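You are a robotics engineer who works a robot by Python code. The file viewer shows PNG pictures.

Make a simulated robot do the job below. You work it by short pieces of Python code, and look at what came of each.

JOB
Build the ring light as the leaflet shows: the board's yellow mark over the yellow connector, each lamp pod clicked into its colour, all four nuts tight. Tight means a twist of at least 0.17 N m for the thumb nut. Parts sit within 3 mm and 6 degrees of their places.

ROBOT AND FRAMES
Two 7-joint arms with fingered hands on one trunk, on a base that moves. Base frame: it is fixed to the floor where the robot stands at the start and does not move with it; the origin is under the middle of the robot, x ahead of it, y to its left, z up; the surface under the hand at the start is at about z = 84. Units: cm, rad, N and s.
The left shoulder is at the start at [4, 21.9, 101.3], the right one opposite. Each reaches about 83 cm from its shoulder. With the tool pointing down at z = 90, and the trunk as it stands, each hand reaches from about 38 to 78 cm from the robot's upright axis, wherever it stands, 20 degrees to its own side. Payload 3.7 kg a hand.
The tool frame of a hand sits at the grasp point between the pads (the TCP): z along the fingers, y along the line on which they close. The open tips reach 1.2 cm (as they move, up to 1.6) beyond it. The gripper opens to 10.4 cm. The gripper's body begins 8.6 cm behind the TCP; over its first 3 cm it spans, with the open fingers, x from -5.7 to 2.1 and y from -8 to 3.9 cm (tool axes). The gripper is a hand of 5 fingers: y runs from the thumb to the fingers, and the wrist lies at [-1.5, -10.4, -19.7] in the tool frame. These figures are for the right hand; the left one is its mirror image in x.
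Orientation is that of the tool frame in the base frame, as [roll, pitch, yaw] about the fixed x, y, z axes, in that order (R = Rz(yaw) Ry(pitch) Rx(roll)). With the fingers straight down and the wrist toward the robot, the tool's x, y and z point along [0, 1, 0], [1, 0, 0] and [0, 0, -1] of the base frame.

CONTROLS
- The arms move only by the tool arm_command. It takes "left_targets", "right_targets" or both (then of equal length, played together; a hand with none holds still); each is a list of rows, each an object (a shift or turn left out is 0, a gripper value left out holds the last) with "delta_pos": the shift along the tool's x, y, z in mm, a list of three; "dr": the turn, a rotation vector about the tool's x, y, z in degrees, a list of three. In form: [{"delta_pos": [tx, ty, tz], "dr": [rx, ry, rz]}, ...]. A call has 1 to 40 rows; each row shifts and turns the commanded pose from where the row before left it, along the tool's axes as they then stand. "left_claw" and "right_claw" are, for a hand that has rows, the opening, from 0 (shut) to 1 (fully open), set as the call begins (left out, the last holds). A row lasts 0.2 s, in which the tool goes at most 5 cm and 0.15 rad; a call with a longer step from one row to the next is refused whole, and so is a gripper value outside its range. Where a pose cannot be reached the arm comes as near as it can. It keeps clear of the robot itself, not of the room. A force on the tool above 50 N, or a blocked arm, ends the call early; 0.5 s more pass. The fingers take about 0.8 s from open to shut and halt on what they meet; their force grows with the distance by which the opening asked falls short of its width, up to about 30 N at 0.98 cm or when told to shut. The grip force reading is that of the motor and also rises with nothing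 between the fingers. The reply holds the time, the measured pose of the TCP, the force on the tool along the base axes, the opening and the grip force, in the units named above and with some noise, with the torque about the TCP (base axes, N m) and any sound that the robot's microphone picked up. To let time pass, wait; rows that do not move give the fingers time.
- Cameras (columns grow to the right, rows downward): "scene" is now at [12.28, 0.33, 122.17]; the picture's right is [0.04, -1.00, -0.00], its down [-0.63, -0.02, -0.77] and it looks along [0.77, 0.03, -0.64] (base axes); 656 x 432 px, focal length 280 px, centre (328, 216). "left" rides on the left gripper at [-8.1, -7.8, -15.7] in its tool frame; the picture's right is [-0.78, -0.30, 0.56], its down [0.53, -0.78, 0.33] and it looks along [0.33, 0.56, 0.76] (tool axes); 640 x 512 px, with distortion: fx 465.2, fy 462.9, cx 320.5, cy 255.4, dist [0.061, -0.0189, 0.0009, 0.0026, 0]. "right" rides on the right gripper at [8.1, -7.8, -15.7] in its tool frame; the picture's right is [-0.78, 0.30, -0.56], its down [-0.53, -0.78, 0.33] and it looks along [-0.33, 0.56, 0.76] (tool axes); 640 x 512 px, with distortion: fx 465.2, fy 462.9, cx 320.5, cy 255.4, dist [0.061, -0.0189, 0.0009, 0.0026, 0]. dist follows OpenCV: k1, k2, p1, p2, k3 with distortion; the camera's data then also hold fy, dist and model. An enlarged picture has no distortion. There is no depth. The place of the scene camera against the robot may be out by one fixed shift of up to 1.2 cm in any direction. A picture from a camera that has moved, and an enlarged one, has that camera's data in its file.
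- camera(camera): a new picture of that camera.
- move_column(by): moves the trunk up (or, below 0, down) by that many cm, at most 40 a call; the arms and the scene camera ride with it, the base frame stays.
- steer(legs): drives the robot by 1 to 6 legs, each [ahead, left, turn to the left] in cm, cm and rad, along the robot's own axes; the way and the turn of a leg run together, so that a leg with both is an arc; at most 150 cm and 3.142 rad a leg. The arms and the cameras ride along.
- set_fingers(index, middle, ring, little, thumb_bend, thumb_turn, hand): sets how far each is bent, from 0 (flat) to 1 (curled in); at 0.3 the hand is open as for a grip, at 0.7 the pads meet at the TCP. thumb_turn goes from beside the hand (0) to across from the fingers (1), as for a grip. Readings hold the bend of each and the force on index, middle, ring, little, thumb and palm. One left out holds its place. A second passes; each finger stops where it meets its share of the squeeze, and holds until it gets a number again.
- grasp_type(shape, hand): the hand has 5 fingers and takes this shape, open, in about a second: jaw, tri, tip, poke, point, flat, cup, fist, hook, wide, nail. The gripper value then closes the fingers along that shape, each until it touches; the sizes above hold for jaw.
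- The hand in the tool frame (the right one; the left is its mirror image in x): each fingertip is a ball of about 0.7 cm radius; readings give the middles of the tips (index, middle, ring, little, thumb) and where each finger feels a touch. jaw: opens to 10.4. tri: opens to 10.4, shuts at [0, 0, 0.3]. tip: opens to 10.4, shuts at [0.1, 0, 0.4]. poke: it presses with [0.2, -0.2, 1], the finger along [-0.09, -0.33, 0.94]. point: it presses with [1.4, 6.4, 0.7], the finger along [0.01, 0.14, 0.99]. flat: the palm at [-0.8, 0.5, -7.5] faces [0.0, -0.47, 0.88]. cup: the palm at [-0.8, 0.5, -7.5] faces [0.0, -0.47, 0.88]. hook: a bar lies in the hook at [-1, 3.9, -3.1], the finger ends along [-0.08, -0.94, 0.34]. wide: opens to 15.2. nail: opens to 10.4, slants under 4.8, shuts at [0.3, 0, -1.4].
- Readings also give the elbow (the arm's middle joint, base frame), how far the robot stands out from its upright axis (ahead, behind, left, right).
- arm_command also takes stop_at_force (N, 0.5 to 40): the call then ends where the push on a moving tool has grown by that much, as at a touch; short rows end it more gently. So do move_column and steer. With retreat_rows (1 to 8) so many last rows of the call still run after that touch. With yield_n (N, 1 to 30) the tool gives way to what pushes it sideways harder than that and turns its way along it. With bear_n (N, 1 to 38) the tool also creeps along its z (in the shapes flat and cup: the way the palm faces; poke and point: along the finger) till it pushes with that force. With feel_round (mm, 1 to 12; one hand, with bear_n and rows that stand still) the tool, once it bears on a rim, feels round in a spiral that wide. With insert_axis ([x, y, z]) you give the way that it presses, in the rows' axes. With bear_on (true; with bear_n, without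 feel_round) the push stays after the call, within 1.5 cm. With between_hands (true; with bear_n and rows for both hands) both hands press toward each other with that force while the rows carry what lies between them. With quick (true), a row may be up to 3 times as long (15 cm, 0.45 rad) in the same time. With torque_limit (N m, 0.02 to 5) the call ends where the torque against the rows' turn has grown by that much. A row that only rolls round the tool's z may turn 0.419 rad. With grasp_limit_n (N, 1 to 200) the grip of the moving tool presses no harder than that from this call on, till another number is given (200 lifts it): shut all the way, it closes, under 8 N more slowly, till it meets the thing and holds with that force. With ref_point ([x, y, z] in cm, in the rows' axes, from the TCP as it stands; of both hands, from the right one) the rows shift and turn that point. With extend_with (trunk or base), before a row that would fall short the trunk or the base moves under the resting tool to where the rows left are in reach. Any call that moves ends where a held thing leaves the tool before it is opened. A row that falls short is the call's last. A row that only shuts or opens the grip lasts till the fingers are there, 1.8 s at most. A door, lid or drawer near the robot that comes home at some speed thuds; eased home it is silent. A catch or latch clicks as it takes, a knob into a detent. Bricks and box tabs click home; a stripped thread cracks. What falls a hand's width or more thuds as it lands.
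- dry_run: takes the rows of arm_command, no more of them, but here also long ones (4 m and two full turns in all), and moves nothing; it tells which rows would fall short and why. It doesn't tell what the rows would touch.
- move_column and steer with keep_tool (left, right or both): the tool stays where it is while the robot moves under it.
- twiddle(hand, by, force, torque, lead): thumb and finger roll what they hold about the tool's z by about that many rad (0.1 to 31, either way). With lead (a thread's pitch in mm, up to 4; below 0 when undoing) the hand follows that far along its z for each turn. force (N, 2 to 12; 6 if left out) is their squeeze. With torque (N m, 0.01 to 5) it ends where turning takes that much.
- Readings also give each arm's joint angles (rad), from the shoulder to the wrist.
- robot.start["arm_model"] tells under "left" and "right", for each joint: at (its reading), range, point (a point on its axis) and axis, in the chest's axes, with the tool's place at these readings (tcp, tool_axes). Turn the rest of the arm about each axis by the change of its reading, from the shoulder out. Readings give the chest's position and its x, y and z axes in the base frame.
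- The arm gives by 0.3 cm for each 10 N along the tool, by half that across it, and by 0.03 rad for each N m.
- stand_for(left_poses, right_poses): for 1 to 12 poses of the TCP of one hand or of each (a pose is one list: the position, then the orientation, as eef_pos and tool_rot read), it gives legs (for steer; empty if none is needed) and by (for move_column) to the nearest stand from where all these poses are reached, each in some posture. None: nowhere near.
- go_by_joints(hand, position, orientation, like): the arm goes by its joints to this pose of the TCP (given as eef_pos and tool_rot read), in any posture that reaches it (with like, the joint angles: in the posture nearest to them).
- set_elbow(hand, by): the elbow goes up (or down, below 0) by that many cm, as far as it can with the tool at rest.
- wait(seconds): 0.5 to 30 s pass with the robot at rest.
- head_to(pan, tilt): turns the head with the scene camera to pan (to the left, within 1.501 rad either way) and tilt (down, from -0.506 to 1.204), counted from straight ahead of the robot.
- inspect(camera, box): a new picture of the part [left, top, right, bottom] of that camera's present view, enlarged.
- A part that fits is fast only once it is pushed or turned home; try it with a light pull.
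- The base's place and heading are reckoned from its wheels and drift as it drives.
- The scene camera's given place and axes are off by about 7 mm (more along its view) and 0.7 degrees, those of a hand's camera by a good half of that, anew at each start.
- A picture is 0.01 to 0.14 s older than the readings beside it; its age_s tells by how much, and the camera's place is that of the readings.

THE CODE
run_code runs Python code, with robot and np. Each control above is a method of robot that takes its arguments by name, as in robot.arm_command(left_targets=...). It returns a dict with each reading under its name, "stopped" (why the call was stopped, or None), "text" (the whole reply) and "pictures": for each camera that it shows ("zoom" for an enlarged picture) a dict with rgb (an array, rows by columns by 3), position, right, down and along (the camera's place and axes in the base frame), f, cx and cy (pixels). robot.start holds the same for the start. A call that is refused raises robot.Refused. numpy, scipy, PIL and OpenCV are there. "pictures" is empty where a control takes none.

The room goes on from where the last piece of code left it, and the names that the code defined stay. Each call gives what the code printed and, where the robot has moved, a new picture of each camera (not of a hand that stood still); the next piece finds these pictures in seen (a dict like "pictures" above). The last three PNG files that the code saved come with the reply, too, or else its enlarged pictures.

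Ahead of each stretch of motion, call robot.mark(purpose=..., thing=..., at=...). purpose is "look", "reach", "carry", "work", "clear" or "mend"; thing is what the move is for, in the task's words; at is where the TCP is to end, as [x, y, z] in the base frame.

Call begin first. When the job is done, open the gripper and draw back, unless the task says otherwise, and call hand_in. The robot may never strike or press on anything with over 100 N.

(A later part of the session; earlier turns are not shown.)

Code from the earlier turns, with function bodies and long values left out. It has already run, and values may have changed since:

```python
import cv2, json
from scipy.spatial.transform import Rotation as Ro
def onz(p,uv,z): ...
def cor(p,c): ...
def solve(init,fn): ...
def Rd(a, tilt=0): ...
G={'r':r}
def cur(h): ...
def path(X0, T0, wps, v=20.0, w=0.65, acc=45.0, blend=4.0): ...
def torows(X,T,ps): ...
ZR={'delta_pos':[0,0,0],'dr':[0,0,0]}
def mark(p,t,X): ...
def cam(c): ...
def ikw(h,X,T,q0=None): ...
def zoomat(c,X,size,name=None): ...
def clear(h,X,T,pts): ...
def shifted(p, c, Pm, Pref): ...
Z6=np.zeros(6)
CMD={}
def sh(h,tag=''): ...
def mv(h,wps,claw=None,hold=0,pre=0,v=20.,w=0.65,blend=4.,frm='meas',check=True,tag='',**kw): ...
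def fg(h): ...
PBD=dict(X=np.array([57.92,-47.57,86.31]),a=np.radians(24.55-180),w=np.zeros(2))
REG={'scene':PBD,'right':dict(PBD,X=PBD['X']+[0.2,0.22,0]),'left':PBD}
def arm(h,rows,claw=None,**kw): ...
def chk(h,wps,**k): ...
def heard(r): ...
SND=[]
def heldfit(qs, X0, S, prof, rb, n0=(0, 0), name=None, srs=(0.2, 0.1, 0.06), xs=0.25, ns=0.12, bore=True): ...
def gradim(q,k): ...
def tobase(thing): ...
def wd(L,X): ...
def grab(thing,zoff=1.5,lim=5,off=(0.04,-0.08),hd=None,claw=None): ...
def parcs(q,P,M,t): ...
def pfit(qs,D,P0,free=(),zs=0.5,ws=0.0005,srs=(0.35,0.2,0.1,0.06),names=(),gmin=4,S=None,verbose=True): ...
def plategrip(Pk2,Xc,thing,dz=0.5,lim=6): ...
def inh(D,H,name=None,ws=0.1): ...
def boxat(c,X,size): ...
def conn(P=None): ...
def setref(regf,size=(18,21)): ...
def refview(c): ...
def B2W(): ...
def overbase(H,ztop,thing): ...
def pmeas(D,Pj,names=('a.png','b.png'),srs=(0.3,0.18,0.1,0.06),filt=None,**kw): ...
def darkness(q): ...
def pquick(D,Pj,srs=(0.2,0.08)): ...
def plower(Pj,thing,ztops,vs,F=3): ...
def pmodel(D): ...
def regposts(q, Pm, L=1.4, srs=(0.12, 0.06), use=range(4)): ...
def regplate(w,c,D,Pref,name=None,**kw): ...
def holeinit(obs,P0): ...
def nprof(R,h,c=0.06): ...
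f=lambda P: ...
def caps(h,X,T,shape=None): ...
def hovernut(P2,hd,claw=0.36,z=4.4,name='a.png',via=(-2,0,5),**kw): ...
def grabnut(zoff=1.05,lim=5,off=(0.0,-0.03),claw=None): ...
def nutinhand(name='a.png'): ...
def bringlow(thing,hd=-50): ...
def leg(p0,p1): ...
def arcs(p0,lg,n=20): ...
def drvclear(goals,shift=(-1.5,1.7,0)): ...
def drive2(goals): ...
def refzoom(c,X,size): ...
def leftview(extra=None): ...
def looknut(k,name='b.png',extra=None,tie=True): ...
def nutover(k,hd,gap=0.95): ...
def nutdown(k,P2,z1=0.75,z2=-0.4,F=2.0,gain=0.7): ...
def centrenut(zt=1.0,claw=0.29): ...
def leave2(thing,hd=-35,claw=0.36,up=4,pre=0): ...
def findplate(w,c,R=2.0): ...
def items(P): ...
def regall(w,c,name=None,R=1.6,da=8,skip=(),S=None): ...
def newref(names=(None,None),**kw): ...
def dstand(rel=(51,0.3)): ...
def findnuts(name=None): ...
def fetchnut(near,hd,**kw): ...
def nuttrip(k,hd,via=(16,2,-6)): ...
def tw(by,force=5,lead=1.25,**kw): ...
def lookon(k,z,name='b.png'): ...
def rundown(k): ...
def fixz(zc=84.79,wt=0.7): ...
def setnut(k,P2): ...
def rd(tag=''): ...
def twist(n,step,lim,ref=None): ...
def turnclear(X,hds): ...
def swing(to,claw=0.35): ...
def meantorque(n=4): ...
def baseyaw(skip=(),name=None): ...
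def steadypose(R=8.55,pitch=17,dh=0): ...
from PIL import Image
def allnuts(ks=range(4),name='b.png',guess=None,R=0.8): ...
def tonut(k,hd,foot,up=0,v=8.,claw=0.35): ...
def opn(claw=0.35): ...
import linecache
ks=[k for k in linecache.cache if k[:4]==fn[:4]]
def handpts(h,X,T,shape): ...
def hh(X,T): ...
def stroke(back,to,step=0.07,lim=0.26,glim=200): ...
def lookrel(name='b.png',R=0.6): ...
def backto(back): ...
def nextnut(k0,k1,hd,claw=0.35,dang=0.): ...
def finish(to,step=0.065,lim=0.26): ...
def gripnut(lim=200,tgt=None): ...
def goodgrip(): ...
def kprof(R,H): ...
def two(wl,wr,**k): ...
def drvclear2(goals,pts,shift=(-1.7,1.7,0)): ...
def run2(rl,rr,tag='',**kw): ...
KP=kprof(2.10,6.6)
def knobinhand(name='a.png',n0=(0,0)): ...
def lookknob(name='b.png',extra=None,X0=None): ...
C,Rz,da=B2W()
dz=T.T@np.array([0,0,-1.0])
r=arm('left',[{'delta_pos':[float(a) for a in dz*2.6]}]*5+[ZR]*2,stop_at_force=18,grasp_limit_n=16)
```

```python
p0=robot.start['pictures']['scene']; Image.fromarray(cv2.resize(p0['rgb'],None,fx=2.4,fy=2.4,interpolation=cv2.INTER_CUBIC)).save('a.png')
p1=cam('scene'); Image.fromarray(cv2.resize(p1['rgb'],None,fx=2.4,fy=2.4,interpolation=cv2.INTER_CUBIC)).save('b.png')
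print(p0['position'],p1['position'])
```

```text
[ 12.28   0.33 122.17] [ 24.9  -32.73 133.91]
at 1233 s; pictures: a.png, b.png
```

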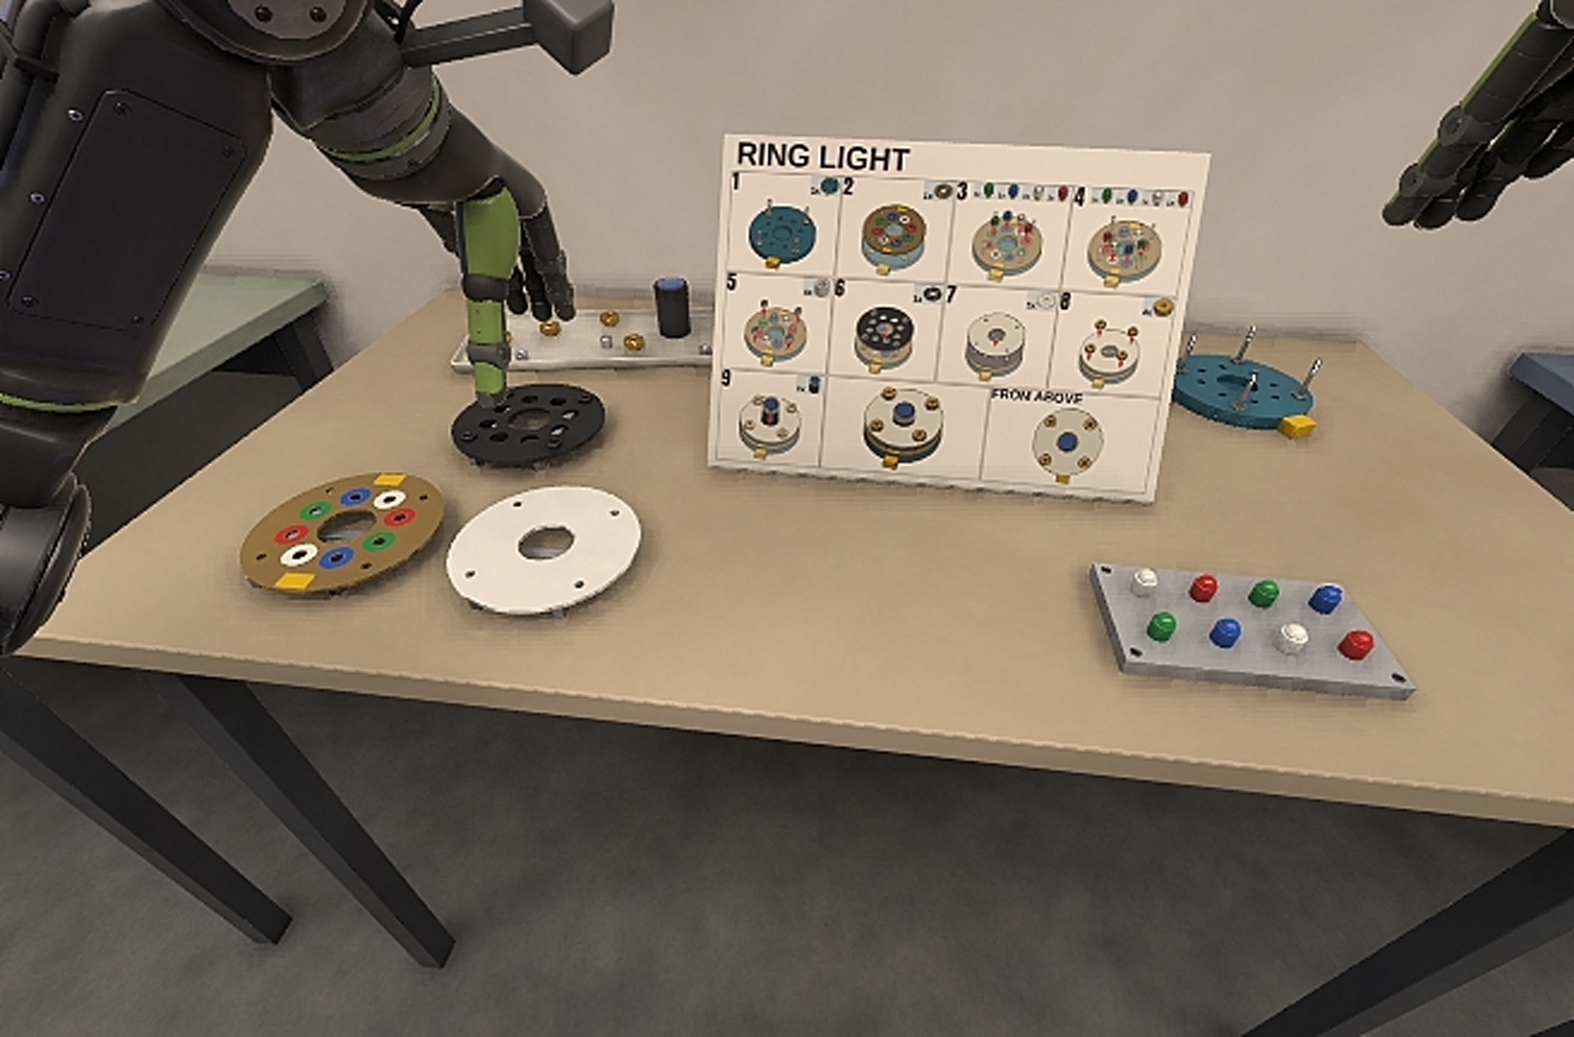

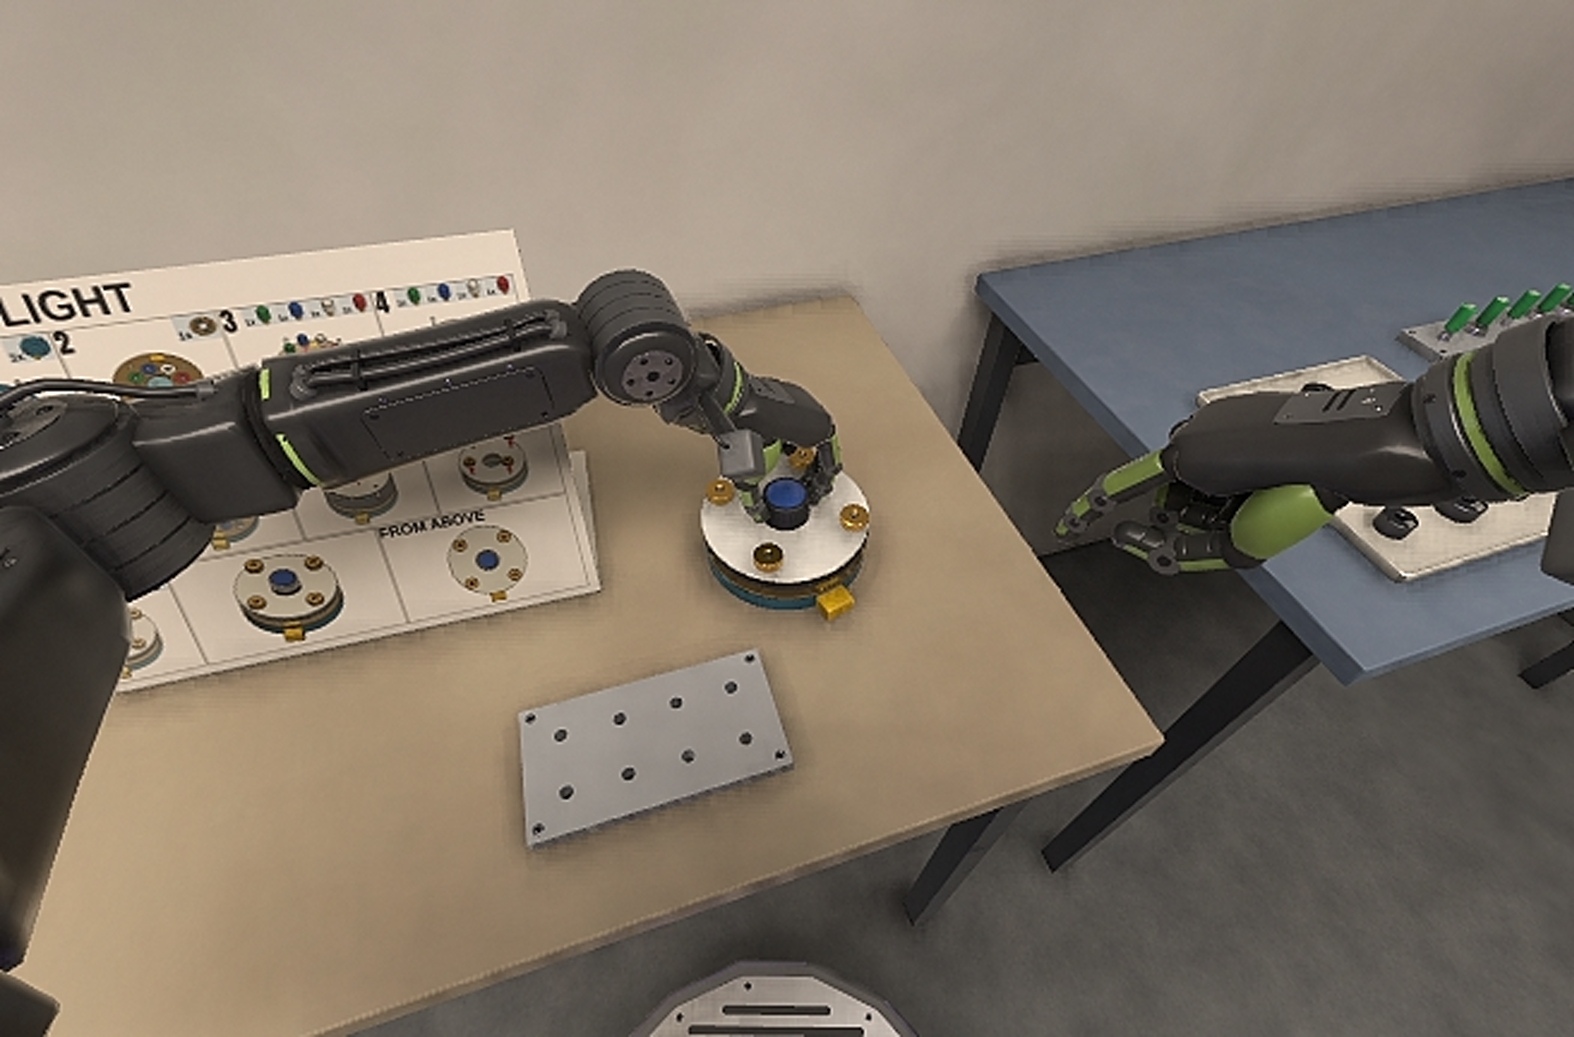

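```python
q0=cor(p0,'scene'); q1=cor(p1,'scene')
A=[((1106,569),(530,718),85.3),((1135,652),(538,828),85.3),((1399,677),(780,754),85.3),((1153,501),(598,590),84.3),((1357,342),(850,296),84.0)]
a=np.array([onz(q0,np.array(u)/2.4,z) for u,v,z in A]); b=np.array([onz(q1,np.array(v)/2.4,z) for u,v,z in A]); print(np.round(a,1),np.round(b-a,2))
po=np.array([onz(q0,np.array(u)/2.4,85.6) for u in ((1240,407),(1305,393),(1238,360),(1180,371))]); print(np.round(po,1),po.mean(0)); cn=onz(q0,np.array([1297,422])/2.4,85.5); print(cn,np.degrees(np.arctan2(*(cn-po.mean(0))[[1,0]])))
Pq,sd,s=solve(dict(t=np.zeros(2),a=0.),lambda P:[((a@Ro.from_euler('z',P['a']).as_matrix().T)[:,:2]+P['t']-b[:,:2])]); print(Pq,np.round(s.fun,2))
Rq=Ro.from_euler('z',Pq['a']).as_matrix()
for x in (po.mean(0),np.array([83.6,-49,85])): print(np.round((Rq@x)[:2]+Pq['t'],1))
print('table corners',onz(q1,np.array([850,296])/2.4,84),onz(q1,np.array([1163,738])/2.4,84),'holder corner',onz(q1,np.array([759,649])/2.4,85.3),'leaflet plate',onz(q1,np.array([583,452])/2.4,84.3))
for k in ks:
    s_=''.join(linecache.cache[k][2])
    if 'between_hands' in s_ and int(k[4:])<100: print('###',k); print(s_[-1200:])
```

```text
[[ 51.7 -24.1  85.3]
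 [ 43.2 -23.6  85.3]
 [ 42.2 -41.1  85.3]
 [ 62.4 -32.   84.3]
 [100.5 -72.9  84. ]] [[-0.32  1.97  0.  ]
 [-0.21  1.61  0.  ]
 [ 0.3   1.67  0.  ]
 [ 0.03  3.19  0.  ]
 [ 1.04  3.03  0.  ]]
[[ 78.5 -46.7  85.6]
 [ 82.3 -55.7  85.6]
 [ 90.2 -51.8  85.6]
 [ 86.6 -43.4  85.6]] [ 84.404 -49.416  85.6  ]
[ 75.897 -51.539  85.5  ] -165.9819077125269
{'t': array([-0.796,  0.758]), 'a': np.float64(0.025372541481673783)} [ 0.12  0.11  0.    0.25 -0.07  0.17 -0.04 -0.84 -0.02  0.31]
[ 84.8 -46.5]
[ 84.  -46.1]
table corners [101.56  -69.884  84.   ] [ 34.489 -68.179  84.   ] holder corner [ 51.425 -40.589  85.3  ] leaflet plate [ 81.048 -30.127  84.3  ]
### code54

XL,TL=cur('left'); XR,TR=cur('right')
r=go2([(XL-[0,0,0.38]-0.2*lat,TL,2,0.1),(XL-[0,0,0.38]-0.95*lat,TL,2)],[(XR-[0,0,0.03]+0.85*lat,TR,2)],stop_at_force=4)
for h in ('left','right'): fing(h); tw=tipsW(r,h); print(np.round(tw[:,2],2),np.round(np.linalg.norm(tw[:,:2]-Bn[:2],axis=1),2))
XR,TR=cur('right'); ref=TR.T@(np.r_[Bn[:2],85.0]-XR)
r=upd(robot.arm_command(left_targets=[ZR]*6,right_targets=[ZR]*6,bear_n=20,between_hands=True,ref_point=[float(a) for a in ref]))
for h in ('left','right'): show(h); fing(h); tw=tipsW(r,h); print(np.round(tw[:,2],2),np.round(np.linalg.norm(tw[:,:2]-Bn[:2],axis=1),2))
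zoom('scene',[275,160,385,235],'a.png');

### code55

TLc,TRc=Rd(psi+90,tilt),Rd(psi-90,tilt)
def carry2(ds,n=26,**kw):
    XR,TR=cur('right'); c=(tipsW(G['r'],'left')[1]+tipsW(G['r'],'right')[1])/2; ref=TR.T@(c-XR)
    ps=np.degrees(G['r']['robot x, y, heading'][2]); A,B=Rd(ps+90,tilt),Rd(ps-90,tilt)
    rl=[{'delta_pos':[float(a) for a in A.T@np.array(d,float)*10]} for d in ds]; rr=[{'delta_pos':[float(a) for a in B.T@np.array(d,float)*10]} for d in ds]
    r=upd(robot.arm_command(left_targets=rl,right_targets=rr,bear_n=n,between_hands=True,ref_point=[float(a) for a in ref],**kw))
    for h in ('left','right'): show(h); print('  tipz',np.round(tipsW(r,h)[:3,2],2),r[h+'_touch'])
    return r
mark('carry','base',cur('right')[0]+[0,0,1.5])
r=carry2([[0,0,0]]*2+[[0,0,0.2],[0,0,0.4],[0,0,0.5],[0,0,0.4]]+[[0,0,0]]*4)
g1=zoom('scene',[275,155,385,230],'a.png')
at 1233 s; pictures: none, as the robot has not moved
```

```python
HOME=np.array([84.3,-46.4]); X,T=CMD['left']; Xm=cur('left')[0]
for hd in (-78,-55,-40,-25,-10,5):
    X0=np.r_[Xm[:2],90.5]; X1=np.r_[HOME+Xm[:2]-C[:2],90.5]; wp=[(X0,Rd(hd),5,0.1),(X1,Rd(hd),8)]
    q=G['r']['left_joint angles']; m=np.full(4,99.); mn=9; em=0
    for a,b in path(X,T,wp):
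        q,e,mm,pp=ikw('left',a,b,q); m=np.minimum(m,clear('left',a,b,pp)); mn=min(mn,mm); em=max(em,e)
    print(hd,m,round(mn,2),round(em,2),np.round(pp[3]),np.round(pp[5]),robot.dry_run(left_targets=torows(X,T,path(X,T,wp)))['text'].split('\n')[0][:200])
```

```text
-78 [ 8.9 -5.4  6.1  3.9] 0.1 2.75 [ 55. -23. 112.] [ 81. -35. 110.] left hand would fall short: row 14, 15, 16 (row 14: the arm is stretched; short by 0.4 cm and 0.0 rad; no clear posture reaches the last pose from here; it does with the base 10.0 cm ahead and 0.0 to 
-55 [ 9.  -3.5  5.4  8.2] 0.31 0.0 [ 55. -21. 111.] [ 80. -37. 110.] every row is in reach
-40 [ 9.  -1.8  5.5 11.1] 0.5 0.0 [ 56. -19. 109.] [ 77. -39. 110.] every row is in reach
-25 [ 8.9  0.4  6.  13.9] 0.49 0.0 [ 55. -19. 109.] [ 76. -41. 110.] every row is in reach
-10 [ 8.9  2.7  6.9 16.5] 0.43 0.0 [ 55. -21. 110.] [ 74. -43. 110.] every row is in reach
5 [ 8.9  5.1  7.3 16.8] 0.3 0.0 [ 53. -25. 111.] [ 74. -46. 110.] every row is in reach
at 1233 s; pictures: scene
```

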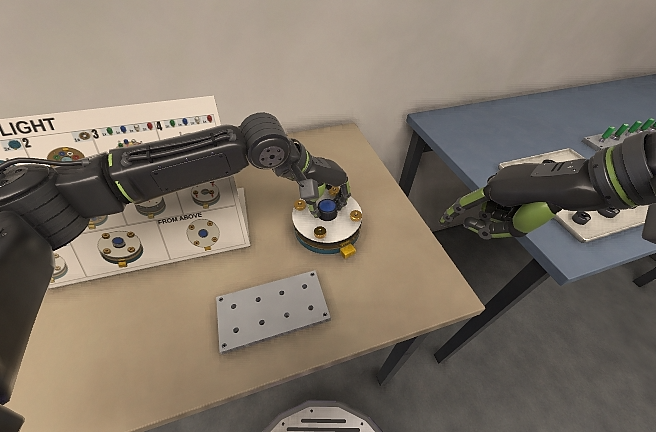

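```python
X,T=CMD['left']; T1=Rd(7); X0=np.r_[X[:2],90.47]; X1=np.r_[HOME+X[:2]-C[:2],90.47]; mark('carry','ring light',X1)
r=mv('left',[(X0,T,4,0.1),(X0+[0.05,0,0],T1,5)],frm='cmd',tag='turn',w=0.7); fg('left'); rd(); print(heard(r))
P=baseyaw(skip=())
Ph=None
if np.linalg.norm(r['left_wrist_force'])<9:
    r=mv('left',[(X0+[4,0.05,0],T1,2.5)],frm='cmd',tag='slide',stop_at_force=15); fg('left'); rd(); print(heard(r))
```

```text
turn t 1236.6 [ 62.23 -46.57  90.34] hd 7.2 tilt [ 0.2 -0. ] F [1.0, -0.5, 0.5] gap 3.33 ff [8.6, 8.2, 14.1] m-c [-0.12  0.03 -0.09]  
   tips [[-0.82, 2.21, 0.41], [0.8, 2.37, 0.42], [0.1, -2.66, 0.23]] touch [[-0.63, 1.89, 0.4], [0.65, 1.85, 0.37], [0.06, -2.02, 0.31]]
    torque [0.01, -0.08, 0.01] F [1.0, -0.5, 0.5] grip 16.0 hd 7.2
[]
  reg scene [ 62.11 -46.7 ] a -167.98 vs plate [-0.02 -0.05] inl 129/151
slide t 1238.7 [ 65.68 -46.83  90.47] hd 6.8 tilt [-0.6 -0.1] F [-11.2, 0.8, 1.9] gap 3.3 ff [5.0, 5.1, 19.2] m-c [-0.68 -0.27  0.  ]  
   tips [[-0.9, 1.97, 0.4], [0.89, 1.93, 0.38], [0.06, -2.95, 0.33]] touch [[-0.53, 1.68, 0.4], [0.69, 1.51, 0.28], [0.0, -2.43, 0.31]]
    torque [-0.01, 0.17, -0.01] F [-11.2, 0.8, 1.9] grip 15.7 hd 6.8
[]
at 1239 s; pictures: scene, left, 1594_zoom.png
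```

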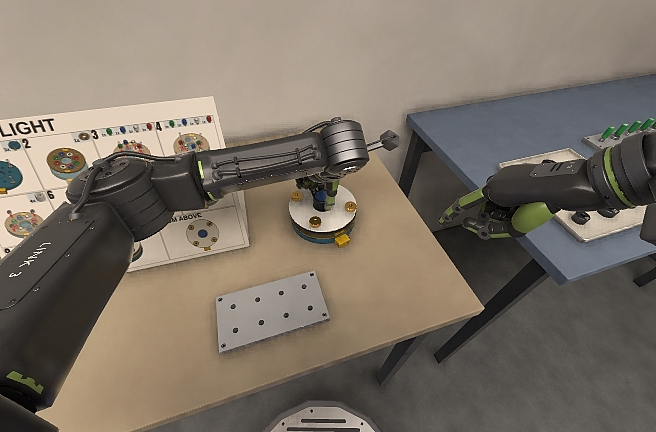

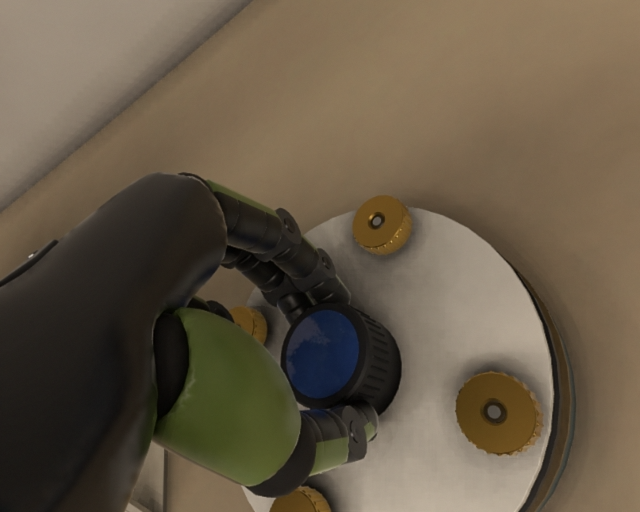

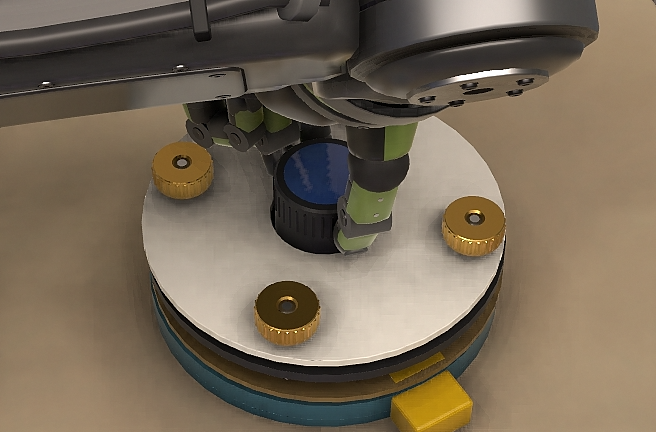

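```python
Cn=np.array([65.3,-46.8,86.5]); w=zoomat('right',Cn+[0,0,1],22); q=cor(w,'right')
REG['right']=dict(X=np.r_[Cn[:2],86.31],a=REG['right']['a'],w=np.zeros(2)); X,T=cur('left')
P=regall(w,'right','a.png',R=1.6,da=6,S=caps('left',X,T))
```

```text
reg right [ 65.03 -46.64] a -168.64 vs plate [-0.01 -0.05] inl 158/160
at 1239 s; pictures: a.png
```

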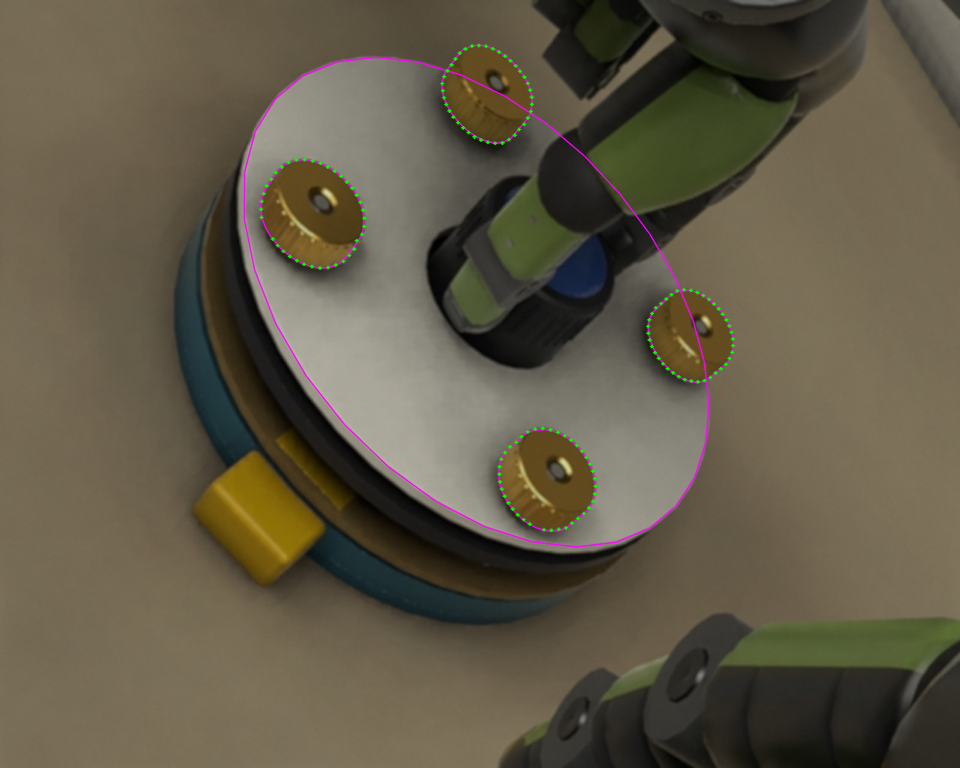

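```python
X,T=CMD['left']; X1=np.array([85.3,-46.3,90.5]); T1=Rd(11); mark('carry','ring light',X1)
wp=[(X1,T1,6)]; print(chk('left',wp))
r=mv('left',wp,frm='cmd',tag='slide',stop_at_force=9); fg('left'); rd(); print(heard(r),r['left_elbow'])
```

```text
[11.8  6.1  7.3 19.2]
Traceback (most recent call last):
  File "code258", line 3, in <module>
    r=mv('left',wp,frm='cmd',tag='slide',stop_at_force=9); fg('left'); rd(); print(heard(r),r['left_elbow'])
  File "code87", line 23, in mv
    if 'every row is in reach' not in t: raise RuntimeError(t)
                                         ^^^^^^^^^^^^^^^^^^^^^
RuntimeError: left hand would fall short: row 17 (row 17: the arm is stretched; short by 0.5 cm and 0.0 rad; no clear posture reaches the last pose from here; it does with the base 10.0 cm ahead and 0.0 to the left; it does with the tool turned by [-0.297, -0.436, 0.0] rad about the base axes; with extend_with the robot looks for a place from which the rows are in reach)
left fingertips at the last pose, as now bent (base frame): [[87.4, -46.7, 90.0], [87.1, -45.0, 90.0], [84.4, -43.9, 97.0], [84.0, -42.8, 97.5], [82.4, -46.8, 90.1]]
at 1239 s; pictures: scene
```

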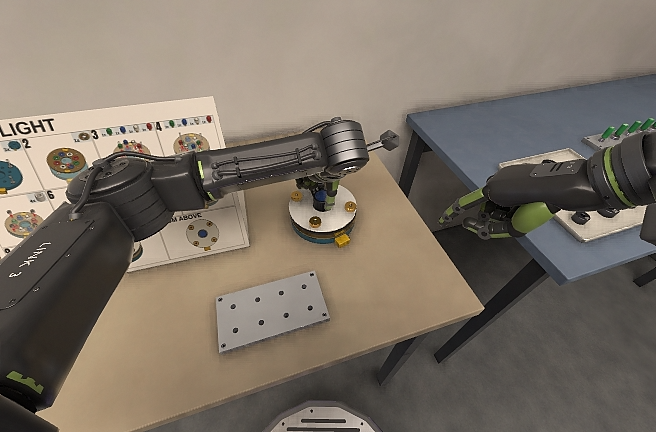

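```python
X,T=CMD['left']; X1=np.array([84.1,-46.2,90.5]); T1=Rd(7); mark('carry','ring light',X1)
wp=[(X1,T1,6)]; print(chk('left',wp))
r=mv('left',wp,frm='cmd',tag='slide',stop_at_force=9); fg('left'); rd(); print(heard(r),r['left_elbow'])
```

```text
[11.5  5.3  7.3 18.7]
slide t 1246.1 [ 83.45 -46.45  90.45] hd 6.9 tilt [-0.6 -0. ] F [-11.3, -1.2, 2.9] gap 3.27 ff [4.6, 3.7, 18.4] m-c [-0.65 -0.25 -0.05]  
   tips [[-0.8, 1.93, 0.29], [0.89, 1.93, 0.38], [0.03, -3.02, 0.33]] touch [[-0.63, 1.58, 0.31], [0.65, 1.54, 0.43], [-0.06, -2.4, 0.27]]
    torque [-0.03, 0.16, -0.02] F [-11.3, -1.2, 2.9] grip 15.9 hd 6.9
[] [53.89, -23.64, 110.83]
at 1246 s; pictures: scene, left
```

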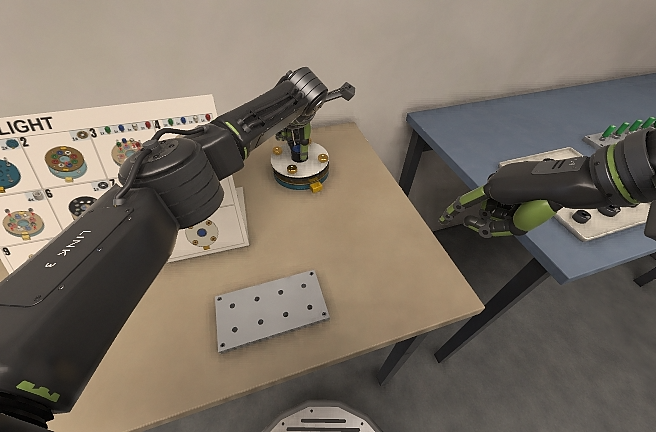

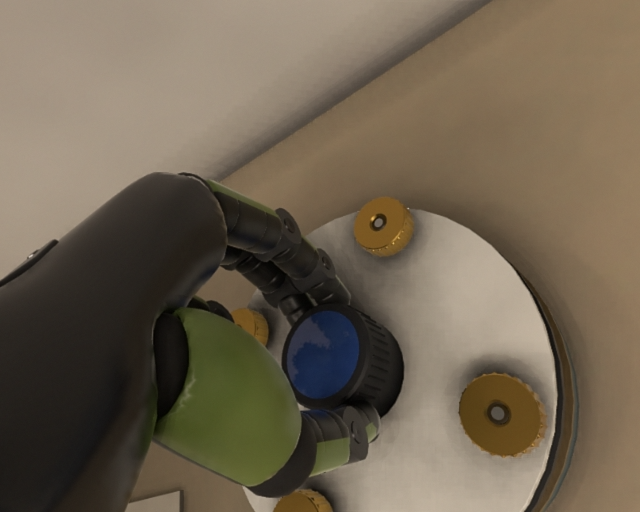

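```python
X,T=CMD['left']; X0=np.array([83.05,-46.35,90.42]); mark('clear','knob',X0)
r=mv('left',[(X0,T,3)],frm='cmd',tag='ease'); fg('left')
assert np.linalg.norm(r['left_wrist_force'][:2])<6
X,T=CMD['left']; X2=np.array([60,-38,100.]); mark('clear','knob',X2)
wp=[(X+[0,0,4.0],T,7,1.5),(X+[-9,-0.5,8],Rd(0),18,4),(X2,Rd(-25),20)]; print(chk('left',wp))
r=mv('left',wp,frm='cmd',claw=0.56,pre=3,tag='away',grasp_limit_n=200); print(heard(r))
```

```text
ease t 1247.1 [ 83.16 -46.6   90.51] hd 7.2 tilt [ 0.2 -0. ] F [0.5, -1.6, 2.2] gap 3.27 ff [7.6, 7.6, 15.1] m-c [ 0.11 -0.25  0.09]  
   tips [[-0.76, 2.29, 0.44], [0.94, 2.29, 0.37], [-0.12, -2.61, 0.14]] touch [[-0.72, 1.86, 0.45], [0.69, 1.85, 0.4], [-0.14, -2.09, 0.31]]
[12.3  5.7  3.9 18.7]
away t 1252.2 [ 60.08 -38.    99.75] hd -24.7 tilt [ 0.1 -0. ] F [0.0, -0.4, 0.0] gap 5.86 ff [0.1, 0.0, 0.1] m-c [ 0.06  0.   -0.18]  
[]
at 1252 s; pictures: scene, left
```

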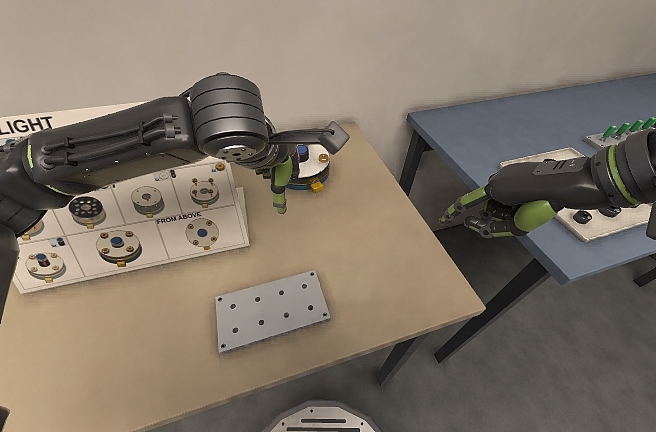

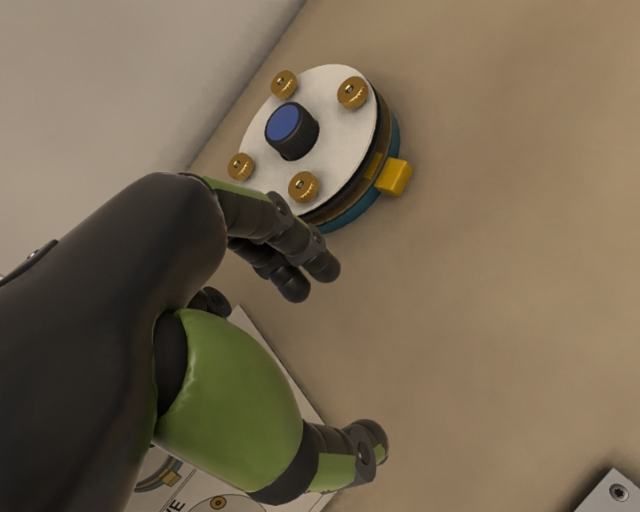

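```python
Cn=np.array([83.0,-46.5,87.5]); X,T=cur('left'); res={}
for c,nm in (('left','a.png'),('right','b.png')):
    w=zoomat(c,Cn,22); REG[c]=dict(X=np.r_[Cn[:2],86.31],a=np.radians(-169),w=np.zeros(2))
    P=regall(w,c,None,R=1.6,da=8,S=caps('left',X,T)); q=cor(w,c); res[c]=(q,P)
    Xk=np.r_[P['X'][:2],84.7]; Ph=heldfit([q],Xk,caps('left',X,T),KP,1.70,srs=(0.2,0.08),xs=0.15,ns=0.03); print(c,'knob off',np.round(Ph['X']-Xk,2),'tilt',np.round(np.degrees(Ph['n']),1),Ph['inl'])
    Image.fromarray(cv2.resize(w['rgb'],None,fx=1.6,fy=1.6,interpolation=cv2.INTER_CUBIC)).save(nm)
qs=[shifted(q,Z6,P,PBD) for q,P in res.values()]; Xk=np.r_[PBD['X'][:2],84.7]
Ph=heldfit(qs,Xk,caps('left',X+[0,0,50],T),KP,1.70,srs=(0.2,0.08),xs=0.4,ns=0.05); print('both: top off',np.round(Ph['X']+6.6*Ph['nv']-Xk-[0,0,6.6],2),np.round(np.degrees(Ph['n']),1),Ph['inl'])
zoomat('scene',Cn,24,'c.png')
```

```text
reg left [ 82.62 -46.57] a -168.13 vs plate [-0.03 -0.06] inl 144/162
left knob off [ 0.05  0.03 -0.06] tilt [ 0.1 -0. ] 60/65
  reg right [ 82.37 -46.31] a -168.13 vs plate [-0.03 -0.05] inl 100/134
right knob off [ 0.17  0.01 -0.11] tilt [0.  0.5] 52/59
both: top off [ 0.02  0.04 -0.04] [0.1 0.3] 100/114
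at 1252 s; pictures: a.png, b.png, c.png
```

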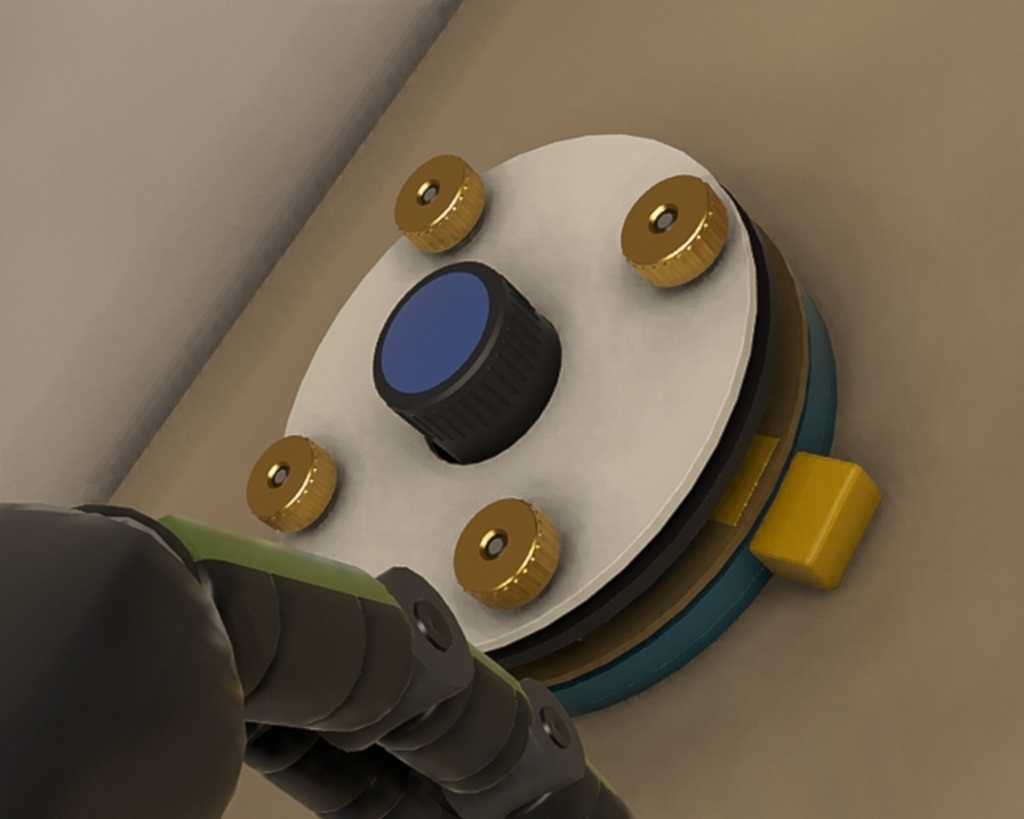

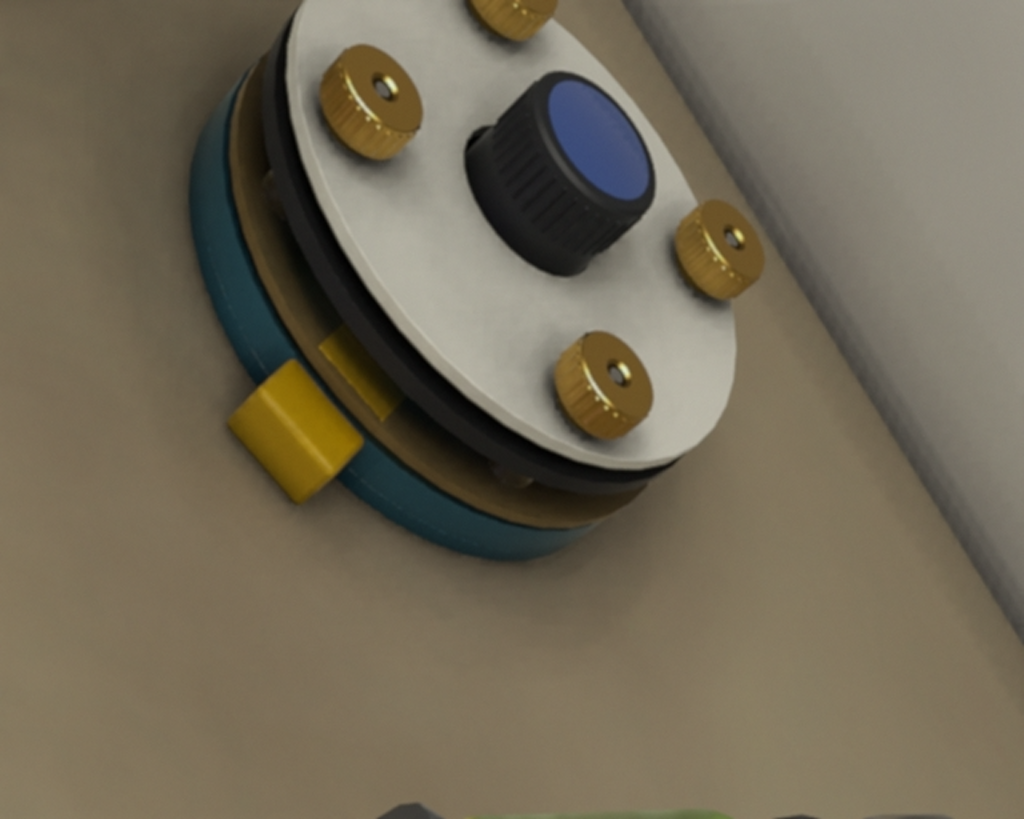

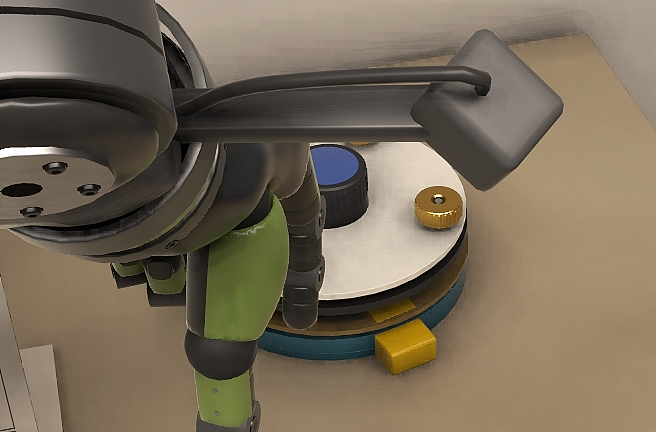

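Request:
hand_in()

```text
Handed in.
```

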